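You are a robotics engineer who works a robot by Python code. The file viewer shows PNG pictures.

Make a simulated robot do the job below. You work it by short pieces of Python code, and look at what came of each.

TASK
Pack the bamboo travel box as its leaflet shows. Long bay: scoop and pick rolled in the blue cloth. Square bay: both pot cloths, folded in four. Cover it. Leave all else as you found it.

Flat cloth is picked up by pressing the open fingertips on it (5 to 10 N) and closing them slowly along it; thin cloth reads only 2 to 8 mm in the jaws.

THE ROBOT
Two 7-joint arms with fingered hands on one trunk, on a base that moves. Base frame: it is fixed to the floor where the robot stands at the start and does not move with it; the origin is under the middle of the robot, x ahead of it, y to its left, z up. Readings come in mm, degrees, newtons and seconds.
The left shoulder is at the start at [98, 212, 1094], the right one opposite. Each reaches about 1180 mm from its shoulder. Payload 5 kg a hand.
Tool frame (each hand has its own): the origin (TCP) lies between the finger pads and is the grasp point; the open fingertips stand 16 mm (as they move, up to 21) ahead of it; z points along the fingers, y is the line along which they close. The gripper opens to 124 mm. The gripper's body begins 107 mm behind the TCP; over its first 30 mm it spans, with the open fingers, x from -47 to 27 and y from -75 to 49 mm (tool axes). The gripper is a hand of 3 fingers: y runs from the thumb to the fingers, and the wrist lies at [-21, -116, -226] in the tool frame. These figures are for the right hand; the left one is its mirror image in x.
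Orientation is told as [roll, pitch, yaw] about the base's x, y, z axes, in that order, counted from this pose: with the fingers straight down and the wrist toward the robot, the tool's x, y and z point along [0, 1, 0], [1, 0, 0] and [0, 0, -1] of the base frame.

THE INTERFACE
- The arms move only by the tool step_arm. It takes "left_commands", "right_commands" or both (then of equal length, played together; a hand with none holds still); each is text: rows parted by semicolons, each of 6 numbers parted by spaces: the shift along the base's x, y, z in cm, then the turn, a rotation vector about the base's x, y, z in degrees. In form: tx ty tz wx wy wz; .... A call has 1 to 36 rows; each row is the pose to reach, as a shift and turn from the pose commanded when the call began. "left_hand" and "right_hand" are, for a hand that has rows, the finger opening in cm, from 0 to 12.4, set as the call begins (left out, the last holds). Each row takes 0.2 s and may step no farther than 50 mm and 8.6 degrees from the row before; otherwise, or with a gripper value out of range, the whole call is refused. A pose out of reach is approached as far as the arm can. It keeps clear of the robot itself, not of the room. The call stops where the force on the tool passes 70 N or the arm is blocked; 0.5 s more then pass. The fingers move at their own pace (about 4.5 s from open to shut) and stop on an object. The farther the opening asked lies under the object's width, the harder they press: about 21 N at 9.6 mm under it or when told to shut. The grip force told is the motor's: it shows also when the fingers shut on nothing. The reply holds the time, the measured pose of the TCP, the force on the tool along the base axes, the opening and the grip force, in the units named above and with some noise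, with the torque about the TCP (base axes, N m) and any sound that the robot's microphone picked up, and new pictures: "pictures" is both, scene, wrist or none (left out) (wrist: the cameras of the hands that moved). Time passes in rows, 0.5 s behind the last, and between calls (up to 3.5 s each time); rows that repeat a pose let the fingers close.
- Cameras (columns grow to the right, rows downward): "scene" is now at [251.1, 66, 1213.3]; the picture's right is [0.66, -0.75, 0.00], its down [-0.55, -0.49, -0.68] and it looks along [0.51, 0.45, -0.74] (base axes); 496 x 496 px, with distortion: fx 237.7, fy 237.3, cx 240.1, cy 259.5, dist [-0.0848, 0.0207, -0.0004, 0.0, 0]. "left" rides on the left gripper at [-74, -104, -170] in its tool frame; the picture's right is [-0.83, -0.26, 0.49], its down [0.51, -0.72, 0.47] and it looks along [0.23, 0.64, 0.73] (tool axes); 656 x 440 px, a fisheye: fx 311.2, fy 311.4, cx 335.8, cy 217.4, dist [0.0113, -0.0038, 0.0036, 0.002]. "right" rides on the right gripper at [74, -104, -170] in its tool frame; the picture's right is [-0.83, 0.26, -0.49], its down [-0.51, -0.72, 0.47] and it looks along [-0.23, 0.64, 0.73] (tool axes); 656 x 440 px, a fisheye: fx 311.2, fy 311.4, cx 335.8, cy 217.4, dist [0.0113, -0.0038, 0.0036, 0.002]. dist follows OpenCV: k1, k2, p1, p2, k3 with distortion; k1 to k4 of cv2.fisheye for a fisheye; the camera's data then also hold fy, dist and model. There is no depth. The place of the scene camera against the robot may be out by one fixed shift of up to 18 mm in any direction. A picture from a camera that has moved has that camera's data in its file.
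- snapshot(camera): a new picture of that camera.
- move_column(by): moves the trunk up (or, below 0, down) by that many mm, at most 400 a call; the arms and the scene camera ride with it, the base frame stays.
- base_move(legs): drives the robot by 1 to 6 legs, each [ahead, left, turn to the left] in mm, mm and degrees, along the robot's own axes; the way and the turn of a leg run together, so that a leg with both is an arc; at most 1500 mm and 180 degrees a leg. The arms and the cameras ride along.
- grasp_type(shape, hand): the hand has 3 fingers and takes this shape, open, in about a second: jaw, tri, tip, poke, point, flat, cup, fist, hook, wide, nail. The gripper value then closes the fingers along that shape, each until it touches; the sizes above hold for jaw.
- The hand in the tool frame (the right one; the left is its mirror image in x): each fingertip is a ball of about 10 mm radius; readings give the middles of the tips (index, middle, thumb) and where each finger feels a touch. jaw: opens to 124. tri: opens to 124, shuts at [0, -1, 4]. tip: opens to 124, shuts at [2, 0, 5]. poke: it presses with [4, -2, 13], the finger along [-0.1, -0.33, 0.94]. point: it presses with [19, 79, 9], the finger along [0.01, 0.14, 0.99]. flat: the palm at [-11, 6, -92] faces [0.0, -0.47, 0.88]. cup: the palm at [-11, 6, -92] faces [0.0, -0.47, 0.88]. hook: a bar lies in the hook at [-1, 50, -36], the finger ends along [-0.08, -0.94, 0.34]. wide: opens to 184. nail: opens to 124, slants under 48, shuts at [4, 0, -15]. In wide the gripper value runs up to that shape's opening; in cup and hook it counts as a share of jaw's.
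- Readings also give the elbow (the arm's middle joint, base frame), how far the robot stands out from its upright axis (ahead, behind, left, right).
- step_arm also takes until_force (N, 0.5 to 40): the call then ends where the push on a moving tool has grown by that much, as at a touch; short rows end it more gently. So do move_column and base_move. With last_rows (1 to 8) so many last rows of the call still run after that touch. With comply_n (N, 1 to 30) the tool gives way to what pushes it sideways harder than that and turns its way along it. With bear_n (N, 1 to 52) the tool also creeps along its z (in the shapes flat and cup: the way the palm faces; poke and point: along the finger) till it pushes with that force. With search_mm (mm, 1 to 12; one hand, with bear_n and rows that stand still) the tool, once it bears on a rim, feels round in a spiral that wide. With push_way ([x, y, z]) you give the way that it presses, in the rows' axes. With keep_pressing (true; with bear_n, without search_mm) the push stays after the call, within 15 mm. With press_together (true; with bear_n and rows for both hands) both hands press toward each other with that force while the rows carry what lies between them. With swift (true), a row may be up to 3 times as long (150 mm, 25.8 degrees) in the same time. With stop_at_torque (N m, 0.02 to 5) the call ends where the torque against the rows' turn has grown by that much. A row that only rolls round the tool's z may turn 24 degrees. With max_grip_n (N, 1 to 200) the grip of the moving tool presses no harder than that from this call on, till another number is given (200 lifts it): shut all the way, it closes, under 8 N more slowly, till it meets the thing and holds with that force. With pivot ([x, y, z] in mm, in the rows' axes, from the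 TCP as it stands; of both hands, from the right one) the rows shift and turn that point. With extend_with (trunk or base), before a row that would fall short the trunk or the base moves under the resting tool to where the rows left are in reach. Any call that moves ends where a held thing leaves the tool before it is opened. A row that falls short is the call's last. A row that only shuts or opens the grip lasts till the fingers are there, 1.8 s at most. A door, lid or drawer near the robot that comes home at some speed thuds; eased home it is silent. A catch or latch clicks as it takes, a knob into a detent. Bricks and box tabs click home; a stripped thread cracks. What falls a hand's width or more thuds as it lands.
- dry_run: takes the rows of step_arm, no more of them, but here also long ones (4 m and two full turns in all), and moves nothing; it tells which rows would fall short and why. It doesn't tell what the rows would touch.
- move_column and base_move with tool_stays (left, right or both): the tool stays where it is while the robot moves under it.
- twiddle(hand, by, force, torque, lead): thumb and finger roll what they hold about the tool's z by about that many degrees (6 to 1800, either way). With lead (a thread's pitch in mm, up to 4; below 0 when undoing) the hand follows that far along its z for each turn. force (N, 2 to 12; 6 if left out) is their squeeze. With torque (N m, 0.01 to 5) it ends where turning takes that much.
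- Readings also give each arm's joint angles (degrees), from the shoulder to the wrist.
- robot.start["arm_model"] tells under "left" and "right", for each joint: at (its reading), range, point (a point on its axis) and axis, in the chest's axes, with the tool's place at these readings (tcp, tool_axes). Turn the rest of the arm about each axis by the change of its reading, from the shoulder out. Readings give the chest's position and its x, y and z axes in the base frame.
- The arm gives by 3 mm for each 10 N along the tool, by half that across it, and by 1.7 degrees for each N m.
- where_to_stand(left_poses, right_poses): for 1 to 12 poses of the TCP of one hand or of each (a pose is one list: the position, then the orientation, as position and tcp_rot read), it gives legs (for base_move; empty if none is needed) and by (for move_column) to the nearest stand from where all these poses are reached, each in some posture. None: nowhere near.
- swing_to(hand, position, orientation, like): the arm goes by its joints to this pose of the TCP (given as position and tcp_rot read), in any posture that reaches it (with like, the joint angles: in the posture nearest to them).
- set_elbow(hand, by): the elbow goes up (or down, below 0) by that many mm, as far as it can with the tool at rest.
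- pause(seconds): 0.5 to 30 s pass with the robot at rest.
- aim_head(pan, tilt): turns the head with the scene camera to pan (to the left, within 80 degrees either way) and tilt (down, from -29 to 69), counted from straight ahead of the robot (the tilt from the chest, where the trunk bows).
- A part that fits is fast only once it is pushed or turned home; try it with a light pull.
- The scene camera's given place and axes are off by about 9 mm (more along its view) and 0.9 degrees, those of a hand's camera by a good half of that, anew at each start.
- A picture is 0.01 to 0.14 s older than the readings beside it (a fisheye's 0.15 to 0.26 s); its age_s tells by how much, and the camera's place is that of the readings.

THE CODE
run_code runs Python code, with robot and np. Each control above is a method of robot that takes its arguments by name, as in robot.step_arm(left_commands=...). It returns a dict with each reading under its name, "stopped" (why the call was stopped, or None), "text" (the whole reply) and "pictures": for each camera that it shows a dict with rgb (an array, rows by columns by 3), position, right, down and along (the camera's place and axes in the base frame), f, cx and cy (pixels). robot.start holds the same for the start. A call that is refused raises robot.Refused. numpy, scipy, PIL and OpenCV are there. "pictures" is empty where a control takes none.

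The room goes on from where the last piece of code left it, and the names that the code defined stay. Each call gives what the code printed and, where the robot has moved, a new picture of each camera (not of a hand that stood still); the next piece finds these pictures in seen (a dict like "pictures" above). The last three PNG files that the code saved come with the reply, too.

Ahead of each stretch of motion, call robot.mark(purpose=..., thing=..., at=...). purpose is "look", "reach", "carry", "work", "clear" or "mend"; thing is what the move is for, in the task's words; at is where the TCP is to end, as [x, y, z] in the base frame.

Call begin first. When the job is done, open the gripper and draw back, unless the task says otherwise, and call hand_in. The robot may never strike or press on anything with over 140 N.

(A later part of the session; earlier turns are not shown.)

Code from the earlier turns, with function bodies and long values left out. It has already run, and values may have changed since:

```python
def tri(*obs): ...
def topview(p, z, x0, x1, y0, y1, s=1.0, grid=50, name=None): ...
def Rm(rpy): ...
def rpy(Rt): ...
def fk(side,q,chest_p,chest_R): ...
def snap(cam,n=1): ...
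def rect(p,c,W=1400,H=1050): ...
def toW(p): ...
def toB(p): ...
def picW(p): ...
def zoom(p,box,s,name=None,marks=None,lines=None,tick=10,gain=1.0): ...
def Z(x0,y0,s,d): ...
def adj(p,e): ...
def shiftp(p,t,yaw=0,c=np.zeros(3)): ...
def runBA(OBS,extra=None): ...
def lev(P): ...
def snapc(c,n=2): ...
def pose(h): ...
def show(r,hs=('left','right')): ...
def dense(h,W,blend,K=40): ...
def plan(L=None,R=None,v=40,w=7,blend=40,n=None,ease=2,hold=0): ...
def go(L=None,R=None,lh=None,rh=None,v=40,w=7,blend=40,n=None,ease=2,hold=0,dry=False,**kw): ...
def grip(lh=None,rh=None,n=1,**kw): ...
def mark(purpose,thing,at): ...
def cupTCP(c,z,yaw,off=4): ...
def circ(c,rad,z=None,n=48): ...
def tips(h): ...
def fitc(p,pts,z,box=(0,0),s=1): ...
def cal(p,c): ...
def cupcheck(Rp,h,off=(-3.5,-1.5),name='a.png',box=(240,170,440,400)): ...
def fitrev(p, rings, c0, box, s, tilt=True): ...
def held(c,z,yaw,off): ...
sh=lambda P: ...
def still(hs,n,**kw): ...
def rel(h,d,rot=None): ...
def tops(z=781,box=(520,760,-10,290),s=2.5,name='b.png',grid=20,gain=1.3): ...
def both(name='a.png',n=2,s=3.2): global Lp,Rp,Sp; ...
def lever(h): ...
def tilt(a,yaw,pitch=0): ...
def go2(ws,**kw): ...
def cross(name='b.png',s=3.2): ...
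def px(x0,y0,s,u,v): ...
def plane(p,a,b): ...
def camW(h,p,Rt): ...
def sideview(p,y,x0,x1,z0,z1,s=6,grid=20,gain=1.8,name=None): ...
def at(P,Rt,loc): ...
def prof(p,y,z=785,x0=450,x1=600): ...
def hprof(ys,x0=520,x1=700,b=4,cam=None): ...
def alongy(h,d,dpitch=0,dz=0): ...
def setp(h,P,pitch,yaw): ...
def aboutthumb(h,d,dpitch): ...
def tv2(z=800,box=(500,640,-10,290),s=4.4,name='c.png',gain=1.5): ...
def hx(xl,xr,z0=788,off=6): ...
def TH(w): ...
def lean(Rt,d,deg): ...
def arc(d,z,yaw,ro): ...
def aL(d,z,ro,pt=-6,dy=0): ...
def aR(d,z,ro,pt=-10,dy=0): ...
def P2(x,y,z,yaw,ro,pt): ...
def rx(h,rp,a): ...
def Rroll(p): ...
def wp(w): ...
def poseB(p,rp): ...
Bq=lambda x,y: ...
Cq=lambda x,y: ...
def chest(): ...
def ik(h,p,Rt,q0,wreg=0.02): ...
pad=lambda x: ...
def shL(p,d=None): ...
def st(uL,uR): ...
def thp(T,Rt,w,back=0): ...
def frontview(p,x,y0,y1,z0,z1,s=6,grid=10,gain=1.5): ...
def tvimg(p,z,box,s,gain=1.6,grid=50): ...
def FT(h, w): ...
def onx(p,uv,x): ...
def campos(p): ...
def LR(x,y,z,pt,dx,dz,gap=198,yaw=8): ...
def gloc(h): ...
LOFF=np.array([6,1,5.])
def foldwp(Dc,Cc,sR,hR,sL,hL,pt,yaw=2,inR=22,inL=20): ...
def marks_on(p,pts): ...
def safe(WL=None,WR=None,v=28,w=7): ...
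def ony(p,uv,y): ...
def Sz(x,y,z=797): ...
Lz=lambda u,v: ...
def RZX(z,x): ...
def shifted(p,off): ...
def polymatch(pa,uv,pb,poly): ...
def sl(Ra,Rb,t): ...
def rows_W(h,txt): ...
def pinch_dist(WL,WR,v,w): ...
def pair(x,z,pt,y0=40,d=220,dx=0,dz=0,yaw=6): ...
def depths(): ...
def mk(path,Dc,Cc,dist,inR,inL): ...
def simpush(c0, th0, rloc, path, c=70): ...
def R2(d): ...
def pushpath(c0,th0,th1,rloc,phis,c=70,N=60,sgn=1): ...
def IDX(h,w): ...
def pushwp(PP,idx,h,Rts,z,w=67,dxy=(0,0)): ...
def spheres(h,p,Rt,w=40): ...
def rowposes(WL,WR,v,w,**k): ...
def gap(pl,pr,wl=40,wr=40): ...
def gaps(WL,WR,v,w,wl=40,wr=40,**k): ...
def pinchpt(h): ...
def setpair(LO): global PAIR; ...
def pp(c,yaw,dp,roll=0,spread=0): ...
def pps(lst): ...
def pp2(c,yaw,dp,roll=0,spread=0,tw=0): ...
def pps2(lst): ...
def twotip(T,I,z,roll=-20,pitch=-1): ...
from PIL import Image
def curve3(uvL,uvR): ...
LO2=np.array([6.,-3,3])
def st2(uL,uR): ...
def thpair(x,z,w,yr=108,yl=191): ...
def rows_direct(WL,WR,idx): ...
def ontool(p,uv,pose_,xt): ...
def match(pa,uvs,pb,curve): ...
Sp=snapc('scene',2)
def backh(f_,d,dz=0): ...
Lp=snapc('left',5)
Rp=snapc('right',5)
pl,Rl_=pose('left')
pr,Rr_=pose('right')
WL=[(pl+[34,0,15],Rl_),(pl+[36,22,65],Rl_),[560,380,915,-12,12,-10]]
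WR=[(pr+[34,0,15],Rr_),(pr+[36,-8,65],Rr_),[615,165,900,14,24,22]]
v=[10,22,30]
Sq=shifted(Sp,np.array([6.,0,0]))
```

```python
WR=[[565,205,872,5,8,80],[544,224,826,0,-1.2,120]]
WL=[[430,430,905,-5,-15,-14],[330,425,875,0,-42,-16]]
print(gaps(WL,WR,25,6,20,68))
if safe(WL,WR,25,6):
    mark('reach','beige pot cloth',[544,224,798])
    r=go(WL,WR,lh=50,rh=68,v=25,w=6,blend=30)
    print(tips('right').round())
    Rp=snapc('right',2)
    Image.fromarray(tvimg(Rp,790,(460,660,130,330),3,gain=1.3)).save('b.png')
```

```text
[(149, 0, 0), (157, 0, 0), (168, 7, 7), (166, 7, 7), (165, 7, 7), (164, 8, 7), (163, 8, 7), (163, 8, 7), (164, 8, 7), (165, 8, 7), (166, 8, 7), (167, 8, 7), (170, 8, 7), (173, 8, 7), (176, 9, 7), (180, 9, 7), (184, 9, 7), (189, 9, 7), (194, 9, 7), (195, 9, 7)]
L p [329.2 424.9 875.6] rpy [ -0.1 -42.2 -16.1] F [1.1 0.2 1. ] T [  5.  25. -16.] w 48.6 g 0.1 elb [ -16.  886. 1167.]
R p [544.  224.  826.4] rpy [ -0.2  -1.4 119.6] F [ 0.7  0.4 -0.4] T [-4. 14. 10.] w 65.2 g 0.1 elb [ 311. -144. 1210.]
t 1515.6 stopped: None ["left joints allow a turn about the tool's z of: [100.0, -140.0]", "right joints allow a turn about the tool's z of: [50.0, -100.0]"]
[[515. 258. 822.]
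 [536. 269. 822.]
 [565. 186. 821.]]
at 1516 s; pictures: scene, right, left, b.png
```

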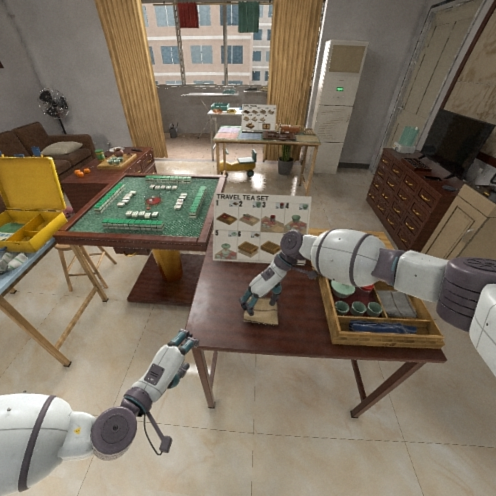

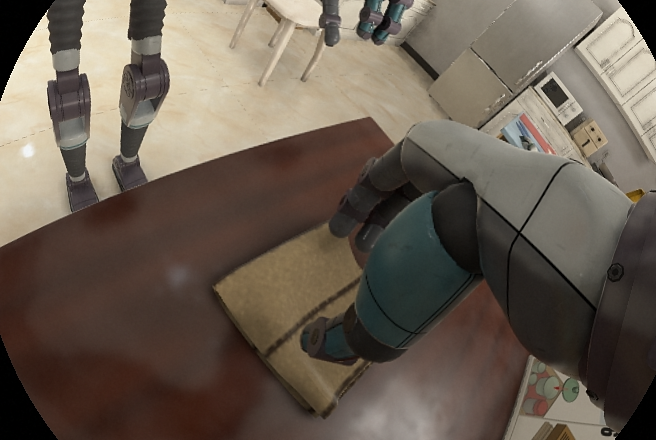

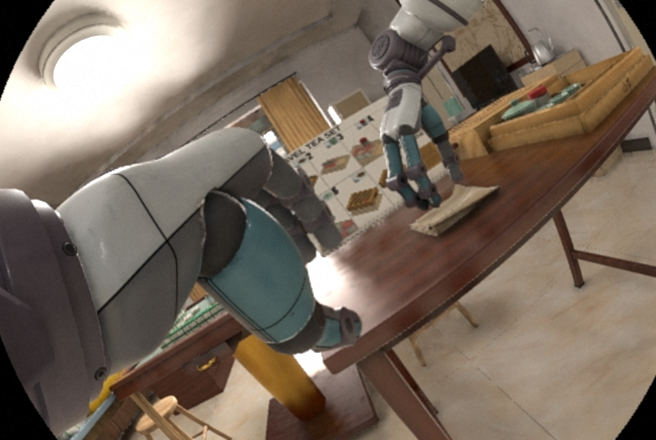

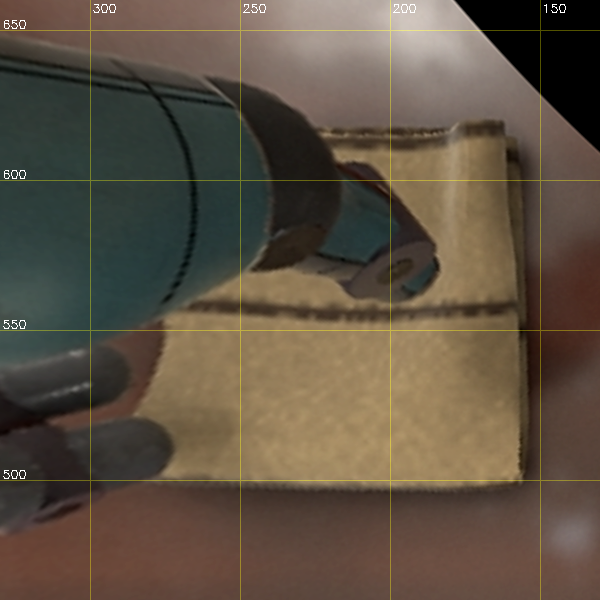

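```python
z0=798; yc=221
WT=[[544,yc,z0,0,-1.2,120],[531,yc,z0,0,-1.2,75],[511,yc,z0,0,-1.2,30],[484,yc,z0,0,-1.2,-30],[462,yc,z0,0,-1.2,-61],[446,yc,z0,0,-1.2,-61]]
print(robot.dry_run(**plan(None,WT,20,7))['text'])
print(gaps([pose('left')]*6,WT,20,7,50,68))
print(r['text'][:1500])
```

```text
every row is in reach
right fingertips at the last pose, as now bent (base frame): [[906.0, 811.0, 793.0], [891.0, 830.0, 793.0], [966.0, 876.0, 792.0]]
[(187, 9, 7), (189, 9, 7), (189, 9, 7), (191, 9, 7), (192, 9, 7), (195, 9, 7), (198, 9, 7), (201, 9, 7), (205, 9, 7), (209, 9, 7), (213, 9, 6), (203, 8, 0), (187, 8, 0), (170, 8, 0), (155, 8, 0), (140, 8, 0), (126, 8, 0), (113, 8, 0), (102, 8, 0), (93, 8, 0), (87, 8, 0), (85, 8, 0), (86, 8, 0), (89, 8, 0), (94, 8, 0), (90, 7, 3), (83, 7, 3), (78, 7, 3), (72, 7, 3), (70, 7, 3)]
time_s: 1515.6
left_position: [1108.2, 1002.1, 875.6]
left_tcp_rot: [-0.1, -42.2, -94.3]
left_wrist_force: [0.4, -1.0, 1.0]
left_ft_torque: [0.26, 0.0, -0.16]
left_gripper_width: 48.6
left_gripper_force: 0.1
left_shape: jaw
left_fingertips: [[-7.7, 33.8, 5.2], [16.1, 35.3, 5.1], [-0.6, -35.1, 4.0]]
left_joint angles: [31.9, 66.2, -85.1, 129.0, -61.6, -56.7, 110.7]
left_elbow: [1488.9, 1434.0, 1166.8]
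right_position: [955.5, 750.8, 826.4]
right_tcp_rot: [-0.2, -1.4, 41.4]
right_wrist_force: [0.5, -0.6, -0.4]
right_ft_torque: [0.13, 0.07, 0.1]
right_gripper_width: 65.2
right_gripper_force: 0.1
right_shape: jaw
right_fingertips: [[9.1, 43.6, 5.0], [-14.8, 42.7, 5.1], [0.1, -43.7, 4.0]]
right_joint angles: [77.5, 26.9, -95.3, 69.3, 118.3, -63.9, -90.6]
right_elbow: [547.9, 903.9, 1210.1]
left joints allow a turn about the tool's z of: [100.0, -140.0]
right joints allow a turn about the tool's z of: [50.0, -100.0]
trunk travel left (down, up): [-556.0, 7.0]
robot x, y, heading: [846.8, 1400.3, -78.2]
stands out: [800.0, 260.0, 710.0, 480.0]
chest position: [845.0, 1409.3, 1375.5]
chest axes: [[0.2089, -0.9664, -0.1499], [0.9774, 0.2113, -0.0001], [0.0317, -0.1465, 0.9887]]
head pan, tilt: [5.0, 41.9]
at 1516 s; pictures: scene
```

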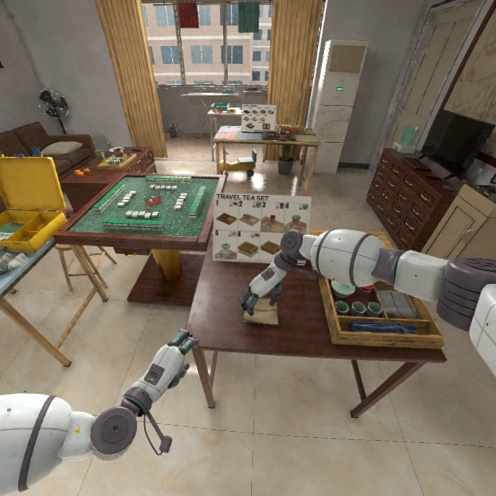

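```python
mark('work','beige pot cloth',[446,yc,797])
r=go(None,[[544,yc,792,0,-1.2,120]],v=6,ease=1,until_force=3)
z0=pose('right')[0][2]; print(tips('right').round())
WT=[[531,yc,z0,0,-1.2,75],[511,yc,z0,0,-1.2,30]]
if r['stopped'] and safe(None,WT,8,4.5):
    r=go(None,WT,v=8,w=4.5,blend=10,bear_n=6,push_way=[0,0,-1])
Rp=snapc('right',2); Sp=snapc('scene',2); Lp=snapc('left',2); Sq=shifted(Sp,np.array([6.,0,0]))
Image.fromarray(np.hstack([tvimg(Sq,788,(400,620,120,330),3,gain=1.3),tvimg(Rp,788,(400,620,120,330),3,gain=1.3)])).save('b.png')
```

```text
R p [543.8 222.5 797.3] rpy [  0.   -1.4 120.1] F [0.  0.6 1.3] T [-4. 17. 12.] w 65.5 g 0.1 elb [ 308. -132. 1191.]
t 1517.7 stopped: stopped in row 7 (right hand): the force on the tool changed by as much as was asked; the commanded pose now lies on the row's line, as far along as the tool got ["right joints allow a turn about the tool's z of: [50.0, -100.0]", "stopped in row 7 (right hand): the force on the tool changed by as much as was asked; the commanded pose now lies on the row's line, as far along as the tool got"]
[[514. 256. 793.]
 [534. 268. 794.]
 [566. 185. 792.]]
R p [511.3 220.5 797.1] rpy [ 0.3 -1.4 30.1] F [0.9 1.  6.1] T [ 1. -6.  8.] w 68.0 g 0.1 elb [ 217. -235. 1142.]
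t 1522.9 stopped: None ["right joints allow a turn about the tool's z of: [100.0, -30.0]"]
at 1523 s; pictures: scene, right, b.png
```

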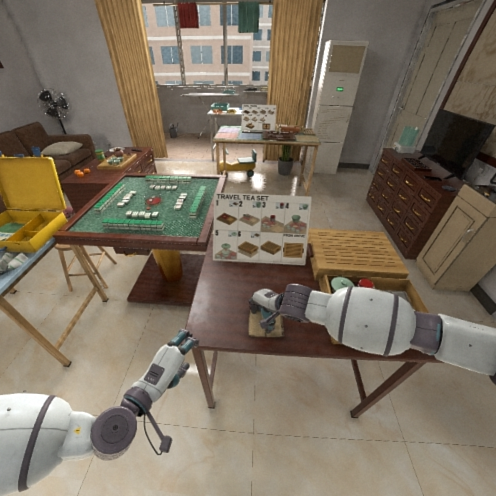

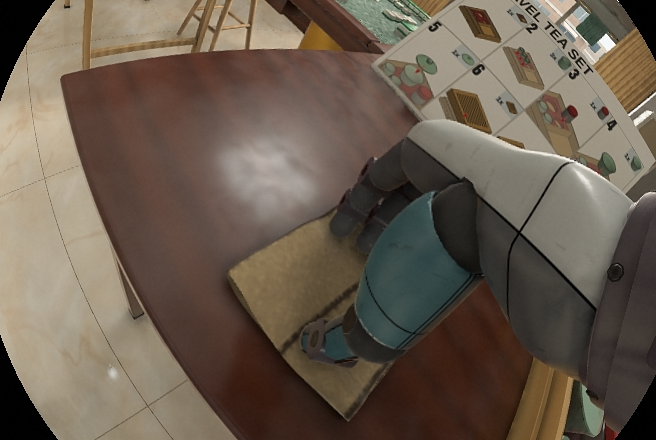

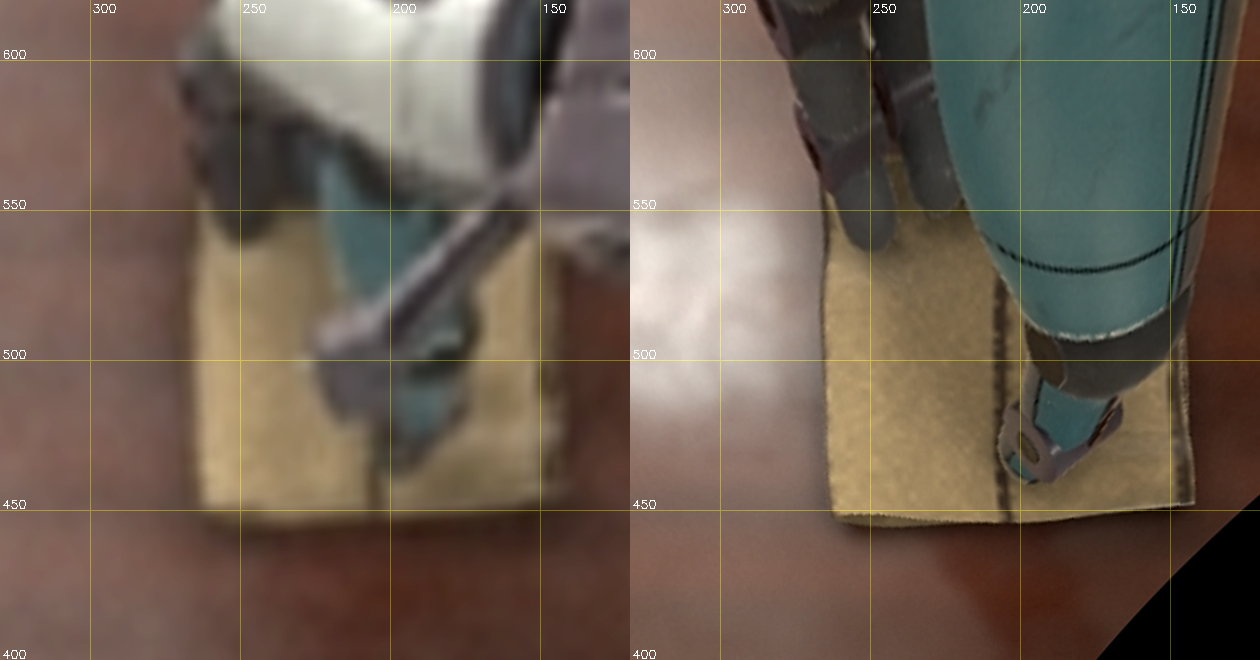

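```python
WT=[[484,yc,z0,0,-1.2,-30],[464,yc,z0,0,-1.2,-62],[448,yc,z0,0,-1.2,-62]]
print(min(gaps([pose('left')]*3,WT,7,4.5,50,68)))
if safe(None,WT,7,4.5):
    r=go(None,WT,v=7,w=4.5,blend=10,bear_n=6,push_way=[0,0,-1])
Rp=snapc('right',2); Sp=snapc('scene',2); Lp=snapc('left',2); Sq=shifted(Sp,np.array([6.,0,0]))
print(tips('right').round())
Image.fromarray(np.hstack([tvimg(Sq,788,(340,560,120,330),3,gain=1.3),tvimg(Rp,788,(340,560,120,330),3,gain=1.3)])).save('b.png')
```

```text
(70, 7, 3)
R p [448.2 220.3 798. ] rpy [ -0.1  -1.2 -61.9] F [2.3 0.7 5.3] T [-20.   3.  -2.] w 68.2 g 0.1 elb [ 210.  -95. 1033.]
t 1528.5 stopped: None ["right joints allow a turn about the tool's z of: [30.0, -140.0]"]
[[477. 186. 794.]
 [455. 175. 794.]
 [427. 260. 793.]]
at 1529 s; pictures: scene, right, b.png
```

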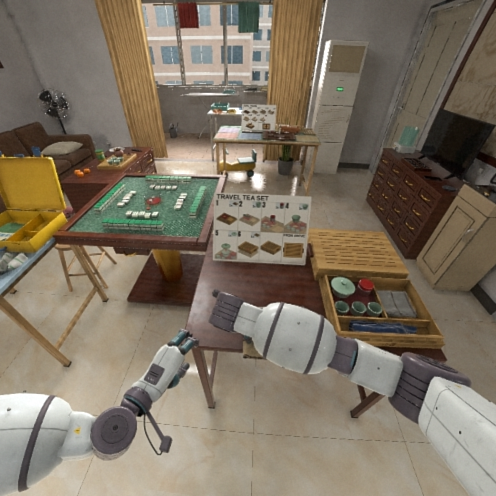

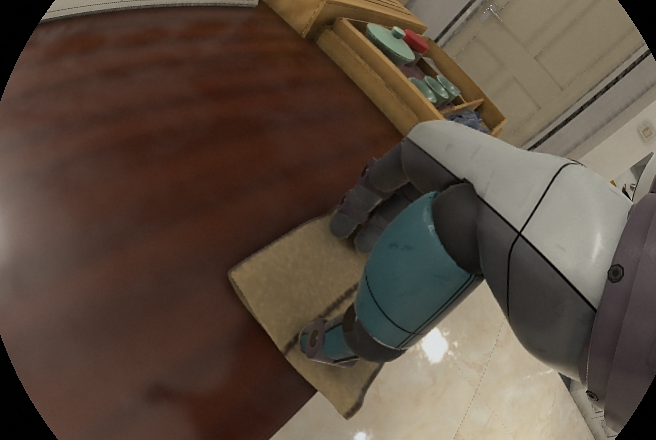

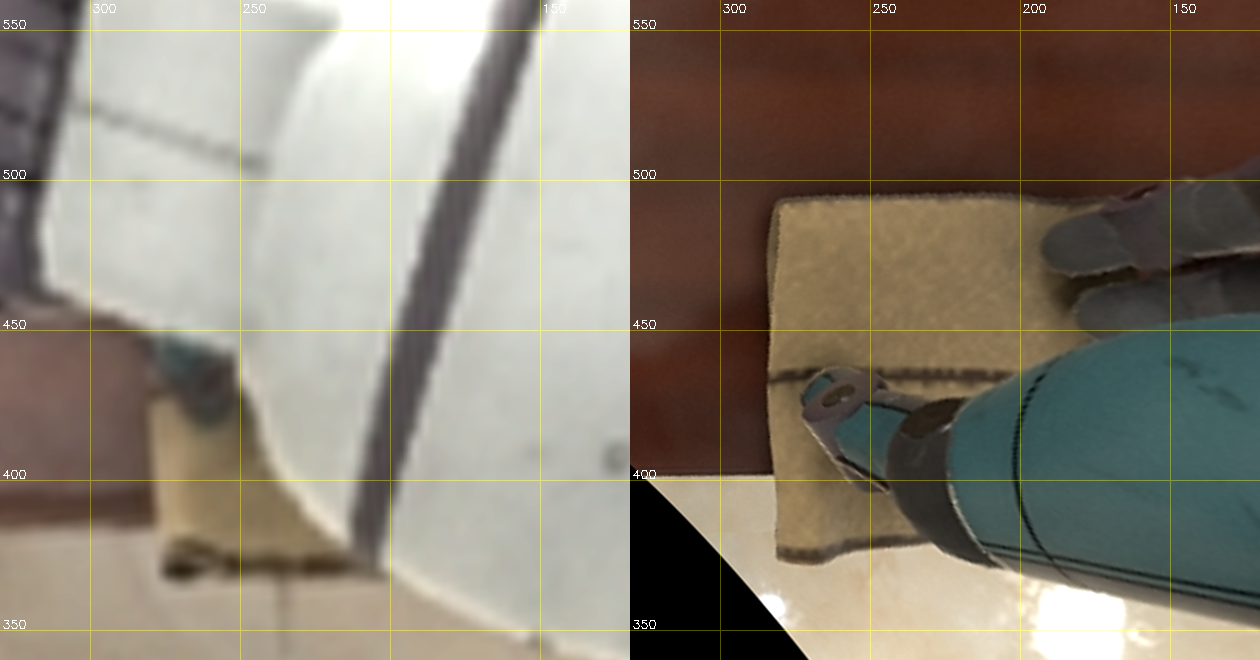

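```python
RL=Rm([0,-76,-21]); RR=Rm([0,-76,21])
yr,yl=179,262
fin=thpair(385,740,50,yr,yl)
preL,preR=backh(fin[0],50),backh(fin[1],50)
p,Rr_=pose('right'); pl,Rl_=pose('left')
WR=[(p+[0,0,30],Rr_),[410,195,868,0,-12,-28],[335,162,835,0,-52,10],preR]
WL=[(pl+[0,1,0],Rl_),[330,410,866,0,-46,-17],[332,345,822,0,-62,-20],preL]
v=[14,30,30,20]
print(gaps(WL,WR,v,6,50,68))
res=rowposes(WL,WR,v,6)
for a in res['right']: print((a[0]+a[1]@TH(60)).round(),a[0].round())
print(safe(WL,WR,v,6))
```

```text
[(73, 7, 3), (80, 7, 3), (89, 7, 3), (92, 7, 3), (94, 7, 3), (83, 7, 0), (72, 7, 0), (65, 7, 0), (62, 7, 0), (62, 7, 0), (66, 6, 0), (70, 6, 0), (78, 6, 0), (89, 6, 0), (103, 0, 0), (98, 0, 0), (96, 0, 0), (98, 0, 0), (97, 0, 0), (89, 0, 0), (80, 0, 0), (71, 0, 0), (64, 0, 0), (61, 0, 0)]
[429. 256. 797.] [448. 220. 801.]
[429. 256. 807.] [448. 220. 812.]
[426. 255. 820.] [445. 218. 825.]
[420. 250. 828.] [441. 216. 833.]
[412. 245. 833.] [437. 213. 839.]
[404. 239. 838.] [431. 209. 846.]
[395. 231. 843.] [425. 205. 852.]
[385. 224. 846.] [417. 200. 856.]
[375. 216. 847.] [409. 196. 859.]
[367. 209. 845.] [402. 192. 859.]
[360. 203. 842.] [395. 189. 859.]
[354. 197. 838.] [388. 185. 857.]
[347. 191. 832.] [380. 182. 855.]
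[340. 185. 826.] [372. 178. 851.]
[334. 179. 820.] [364. 175. 848.]
[329. 173. 814.] [357. 172. 844.]
[325. 168. 807.] [351. 169. 839.]
[323. 164. 801.] [347. 167. 834.]
[321. 161. 791.] [342. 165. 827.]
[322. 159. 778.] [339. 163. 815.]
[326. 159. 764.] [339. 162. 802.]
[332. 160. 749.] [341. 163. 789.]
[336. 160. 739.] [343. 163. 779.]
[337. 161. 735.] [343. 163. 776.]
True
at 1529 s; pictures: scene
```

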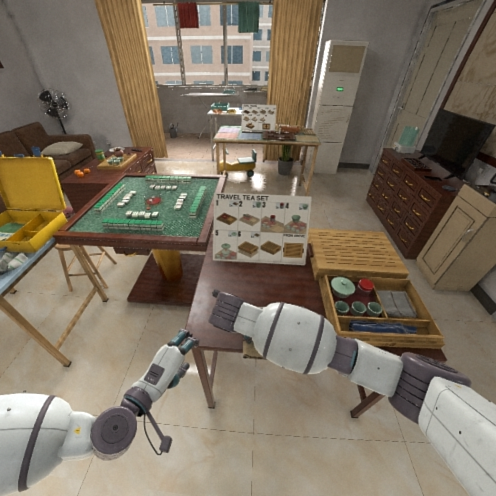

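```python
mark('reach','beige pot cloth',fin[1][0])
r=go(None,WR[:1],n=3,ease=1)
v=[30,30,20]
if safe(WL[1:],WR[1:],v,6):
    r=go(WL[1:],WR[1:],lh=50,rh=50,v=v,w=6)
print(tips('left').round(),tips('right').round())
Lp=snapc('left',5); Rp=snapc('right',5); Sp=snapc('scene',3)
a=zoom(Lp,(325,200,475,295),8,gain=1.7,tick=10); b=zoom(Rp,(185,200,335,295),8,gain=1.7,tick=10)
Image.fromarray(np.vstack([a,b])).save('a.png')
Sq=shifted(Sp,np.array([6.,0,0]))
Image.fromarray(tvimg(Sq,786,(320,540,120,330),3,gain=1.3)).save('b.png')
```

```text
R p [447.9 221.3 825.5] rpy [ -0.2  -1.  -61.9] F [ 0.4  0.4 -0.2] T [-9.  5. -2.] w 68.7 g 0.1 elb [ 264. -109. 1100.]
t 1530.4 stopped: None ["right joints allow a turn about the tool's z of: [30.0, -130.0]"]
L p [348.7 275.3 778.9] rpy [ -0.1 -75.7 -20.7] F [1.6 0.3 1.7] T [ 13.  22. -29.] w 48.6 g 0.0 elb [ 24. 721. 990.]
R p [342.  162.8 775.5] rpy [  1.  -75.9  20.1] F [ 2.1 -0.8 -1.7] T [  8. -31.  35.] w 49.0 g 0.0 elb [ 126. -237. 1052.]
t 1535.6 stopped: None ["left joints allow a turn about the tool's z of: [90.0, -70.0]", "right joints allow a turn about the tool's z of: [50.0, -250.0]"]
[[358. 263. 810.]
 [367. 286. 812.]
 [344. 276. 744.]] [[352. 175. 807.]
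 [360. 152. 809.]
 [337. 161. 739.]]
at 1536 s; pictures: scene, right, left, a.png, b.png
```

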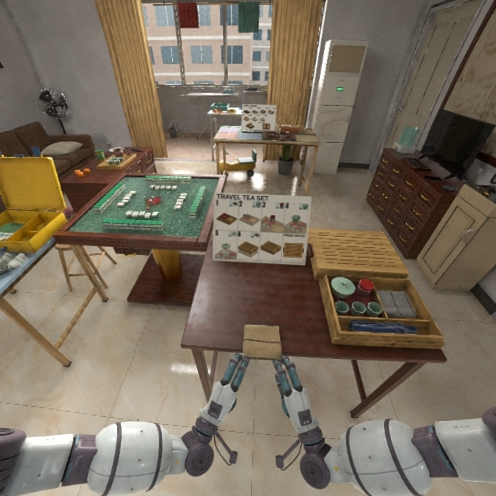

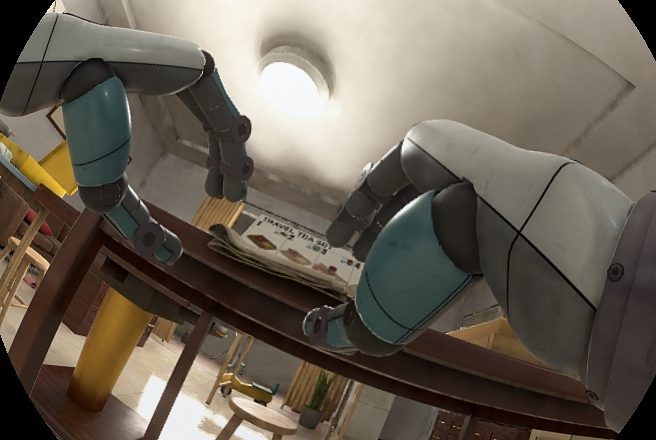

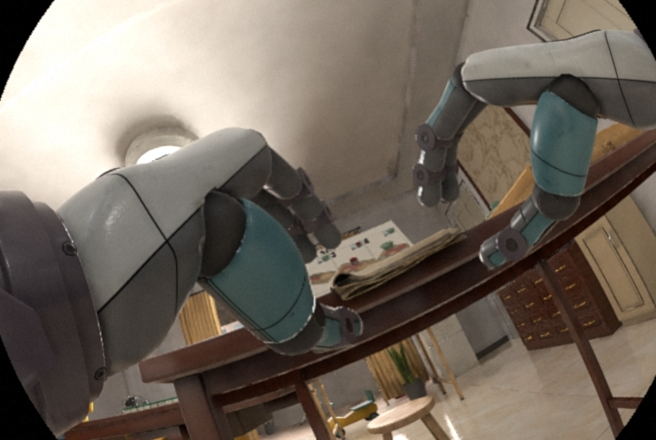

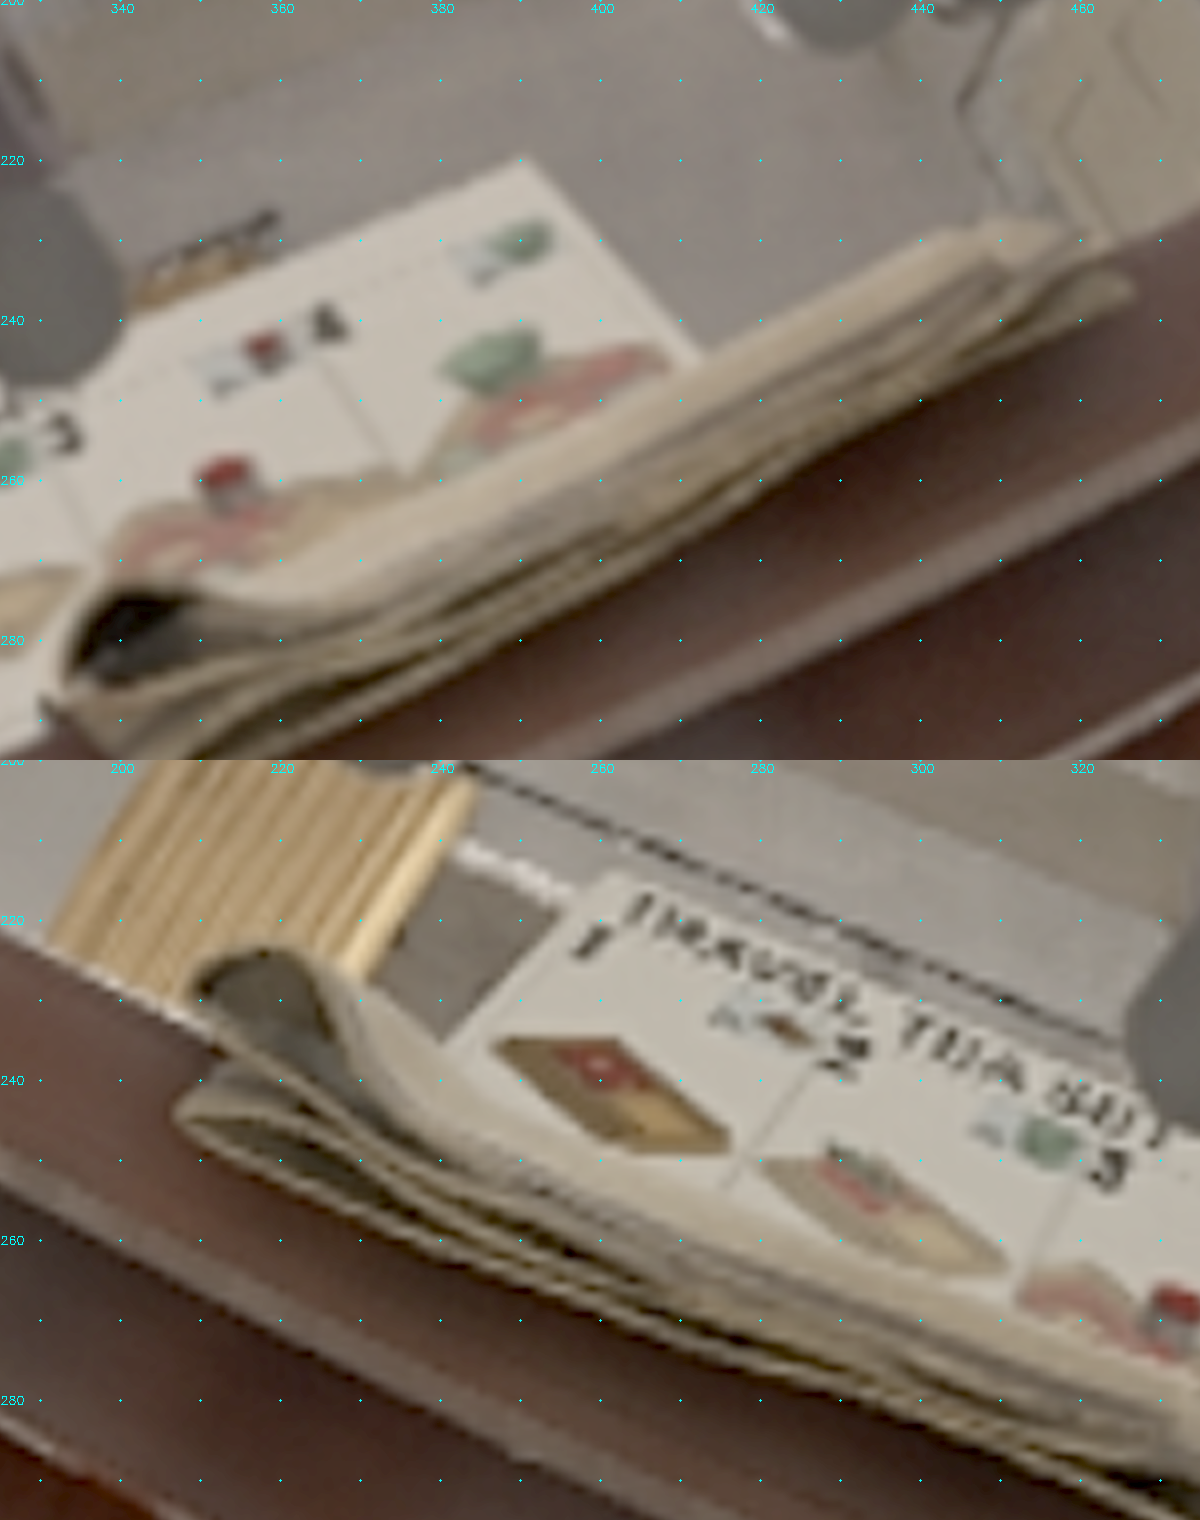

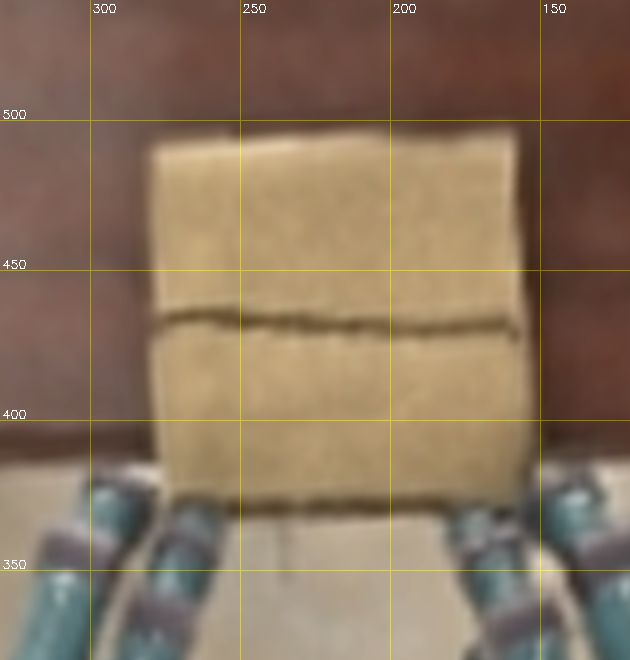

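```python
print(st2((343,274),(218,224)))
print(st2((330.5,288.5),(207,244)))
for uv in [(207,244),(218,224),(209,229),(260,267),(300,281),(260,250)]: print('R',uv,onx(Rp,uv,373).round(1))
for uv in [(330.5,288.5),(343,274),(466,236),(458,230),(448,233),(400,270)]: print('L',uv,onx(shifted(Lp,LO2),uv,373).round(1))
```

```text
(array([356.7, 266.9, 778. ]), array([0.2, 0.2]))
(array([381. , 279.1, 771.3]), array([6.1, 6.1]))
R (207, 244) [373.  274.1 763.3]
R (218, 224) [373.  274.8 783.2]
R (209, 229) [373.  279.7 775.8]
R (260, 267) [373.  223.8 765. ]
R (300, 281) [373.  190.  767.8]
R (260, 250) [373.  230.4 777.9]
L (330.5, 288.5) [373.  279.6 775.5]
L (343, 274) [373.  266.1 782.5]
L (466, 236) [373.  159.3 768.7]
L (458, 230) [373.  162.9 776.5]
L (448, 233) [373.  172.4 777.9]
L (400, 270) [373.  223.9 766.9]
at 1536 s; pictures: none, as the robot has not moved
```

```python
yr,yl=180,261
a,b=thpair(385,745,50,yr,yl)
print(gap(a,b,50,50))
if safe([a],[b],12,6):
    r=go([a],[b],v=12,w=6)
print(tips('left').round(),tips('right').round())
both('a.png',2)
```

```text
(24, 0, 0)
L p [396.2 256.3 783. ] rpy [  0.6 -76.2 -21.5] F [1.7 0.6 1.6] T [ 11.  20. -34.] w 48.6 g 0.0 elb [ 47. 700. 984.]
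R p [389.3 181.  780.9] rpy [ -1.  -75.8  22.1] F [ 2.3 -1.2 -1.8] T [  7. -34.  42.] w 49.0 g 0.1 elb [ 143. -224. 1053.]
t 1537.3 stopped: None ["left joints allow a turn about the tool's z of: [90.0, -90.0]", "right joints allow a turn about the tool's z of: [60.0, -260.0]"]
[[406. 244. 815.]
 [414. 266. 816.]
 [392. 257. 748.]] [[399. 194. 812.]
 [408. 170. 814.]
 [384. 179. 745.]]
at 1537 s; pictures: scene, right, left, a.png
```

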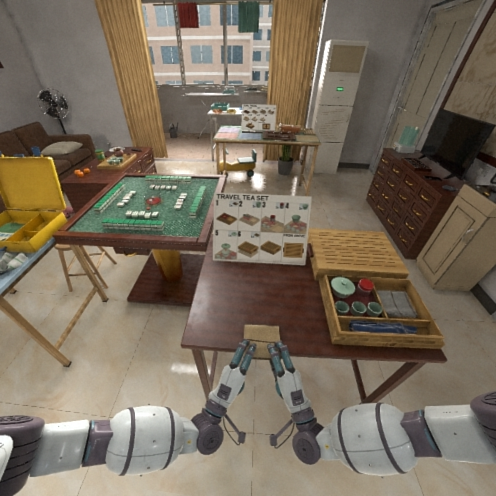

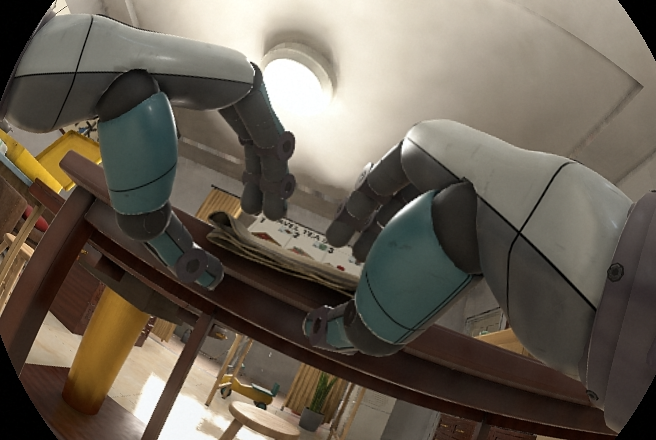

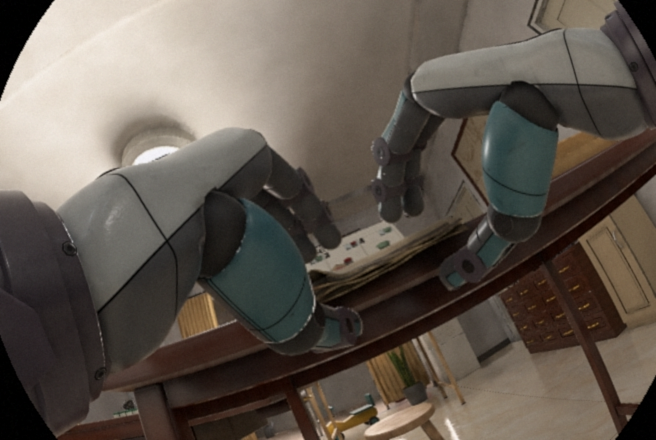

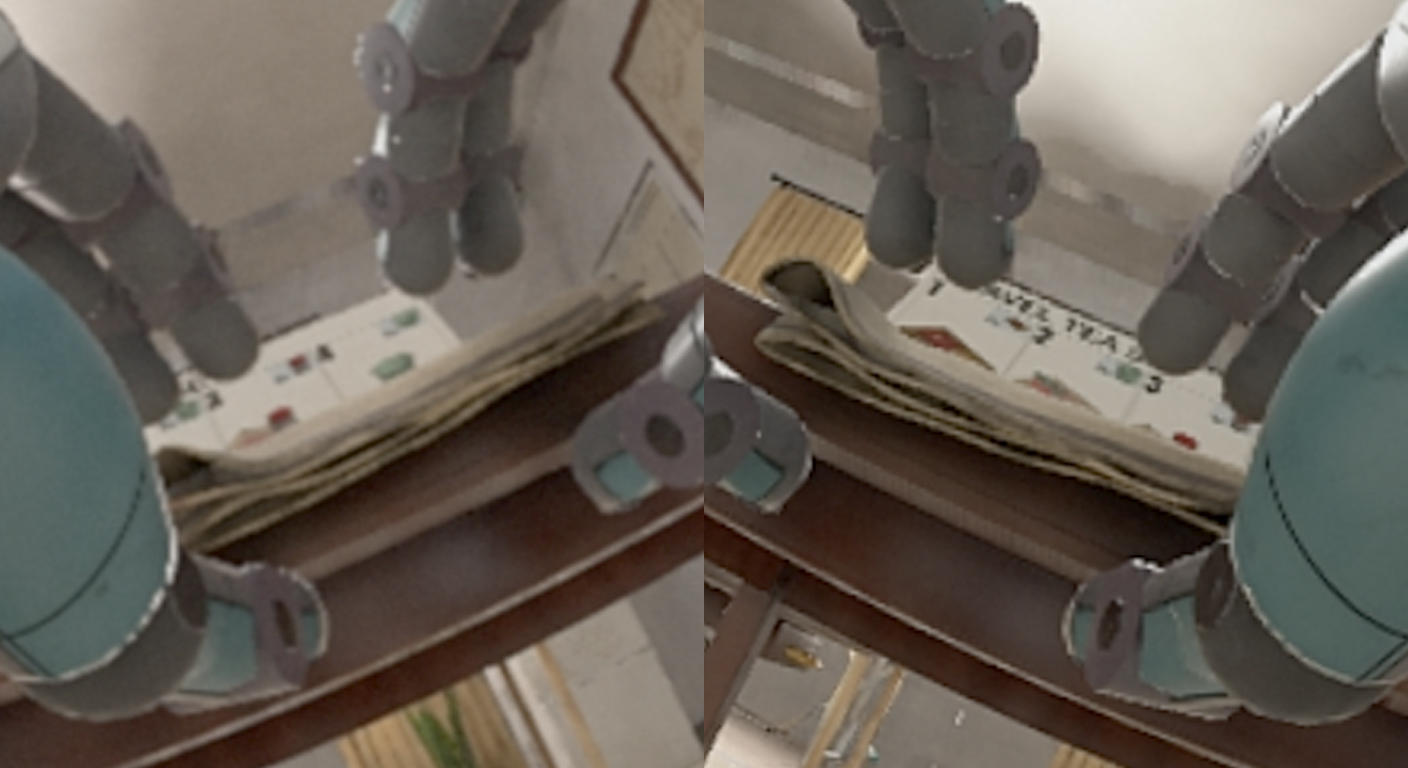

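```python
a,b=thpair(385,776,0,yr,yl)
a1,b1=thpair(385,757,40,yr,yl)
print(a1[0].round(),b1[0].round(),a[0].round(),b[0].round())
kw=rows_direct([a1,a],[b1,b],[0.5,1,1.2,1.4,1.6,1.8,2,2,2,2])
r=robot.step_arm(**kw,left_hand=0,right_hand=0); show(r,['left','right'])
print(tips('left').round(),tips('right').round())
c0,yw0=setpair(LO2)
both('a.png',2)
Sq=shifted(Sp,np.array([6.,0,0]))
Image.fromarray(tvimg(Sq,786,(320,540,120,330),3,gain=1.3)).save('b.png')
```

```text
[395. 257. 791.] [389. 181. 788.] [390. 258. 791.] [384. 180. 788.]
L p [388.7 258.6 791.8] rpy [  0.8 -76.3 -22.2] F [0.7 0.4 4.6] T [ 16.  18. -27.] w 6.1 g 8.2 elb [ 44. 708. 989.]
R p [383.9 180.  788.2] rpy [  0.9 -76.   20.2] F [ 2.6 -0.8  0.6] T [  8. -32.  39.] w 0.0 g 15.6 elb [ 144. -226. 1058.]
t 1539.8 stopped: None ["left joints allow a turn about the tool's z of: [90.0, -110.0]", "right joints allow a turn about the tool's z of: [60.0, -260.0]"]
[[391. 249. 796.]
 [401. 271. 794.]
 [387. 259. 763.]] [[388. 191. 792.]
 [397. 169. 793.]
 [385. 181. 773.]]
centre [387.1 221.6 779.4] yaw 2.4 roll -4.8 d 82.5
at 1540 s; pictures: scene, right, left, a.png, b.png
```

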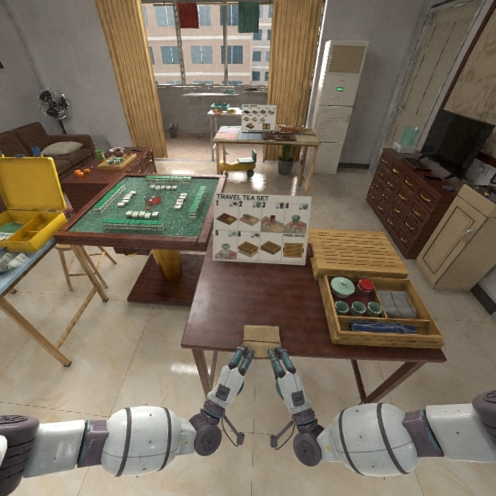

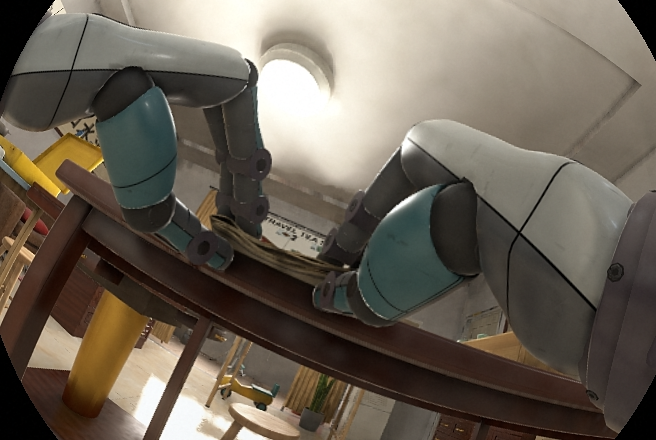

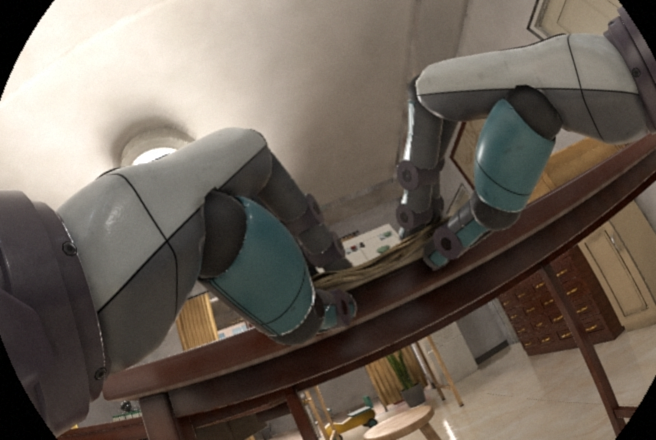

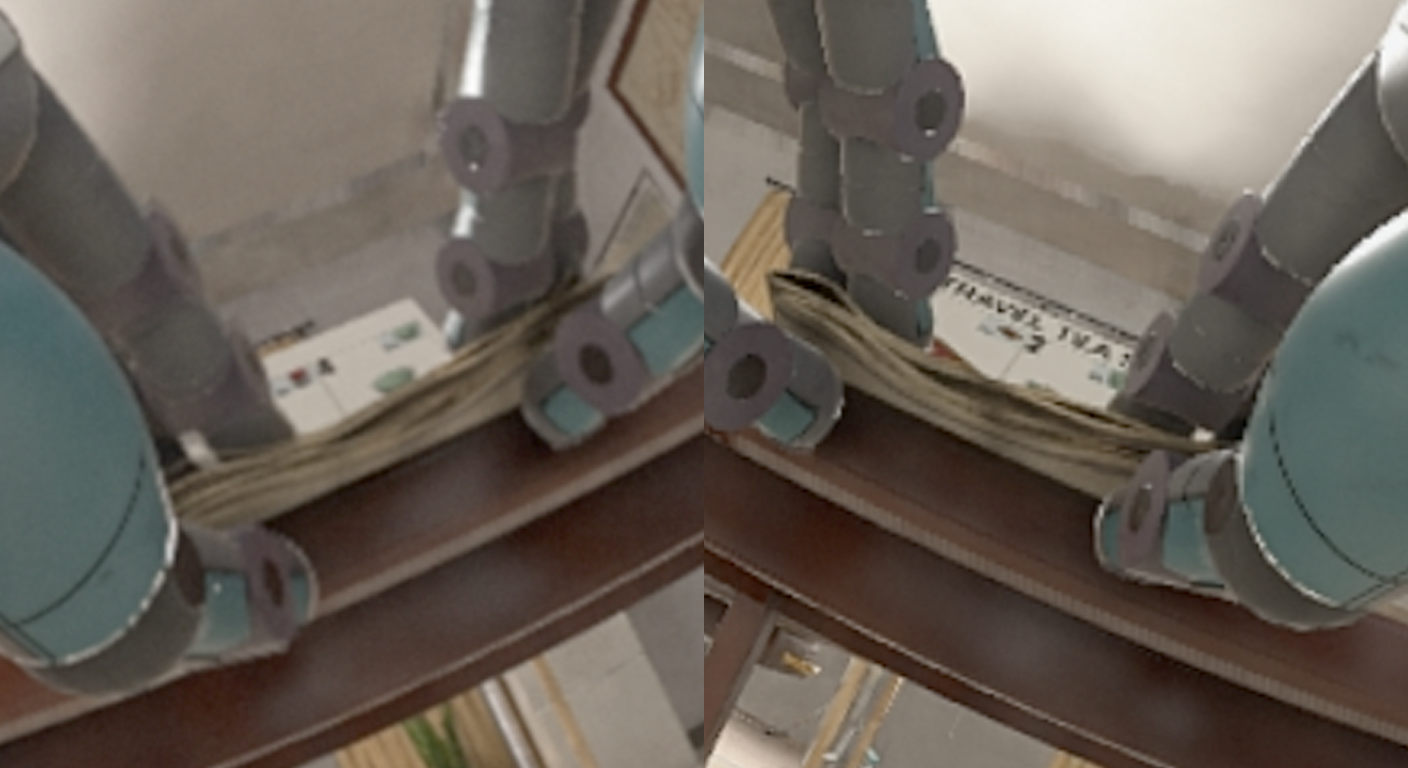

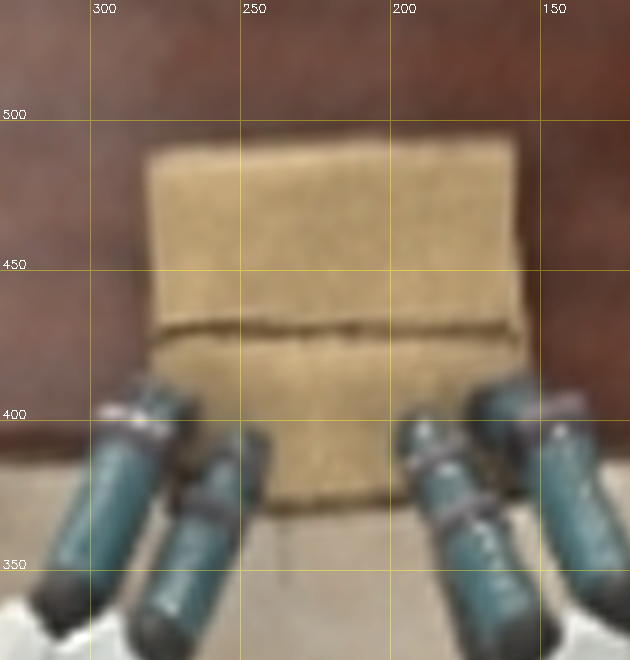

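```python
s_=robot.snapshot(camera='right'); print({k:v for k,v in s_.items() if k not in('pictures','text')})
Rp=snapc('right',5); Lp=snapc('left',5)
a=zoom(Rp,(170,190,290,290),9,gain=1.8,tick=0); b=zoom(Lp,(280,240,400,340),9,gain=1.8,tick=0)
Image.fromarray(np.vstack([a,b])).save('a.png')
```

```text
{'stopped': None, 'taken': ''}
at 1540 s; pictures: a.png
```

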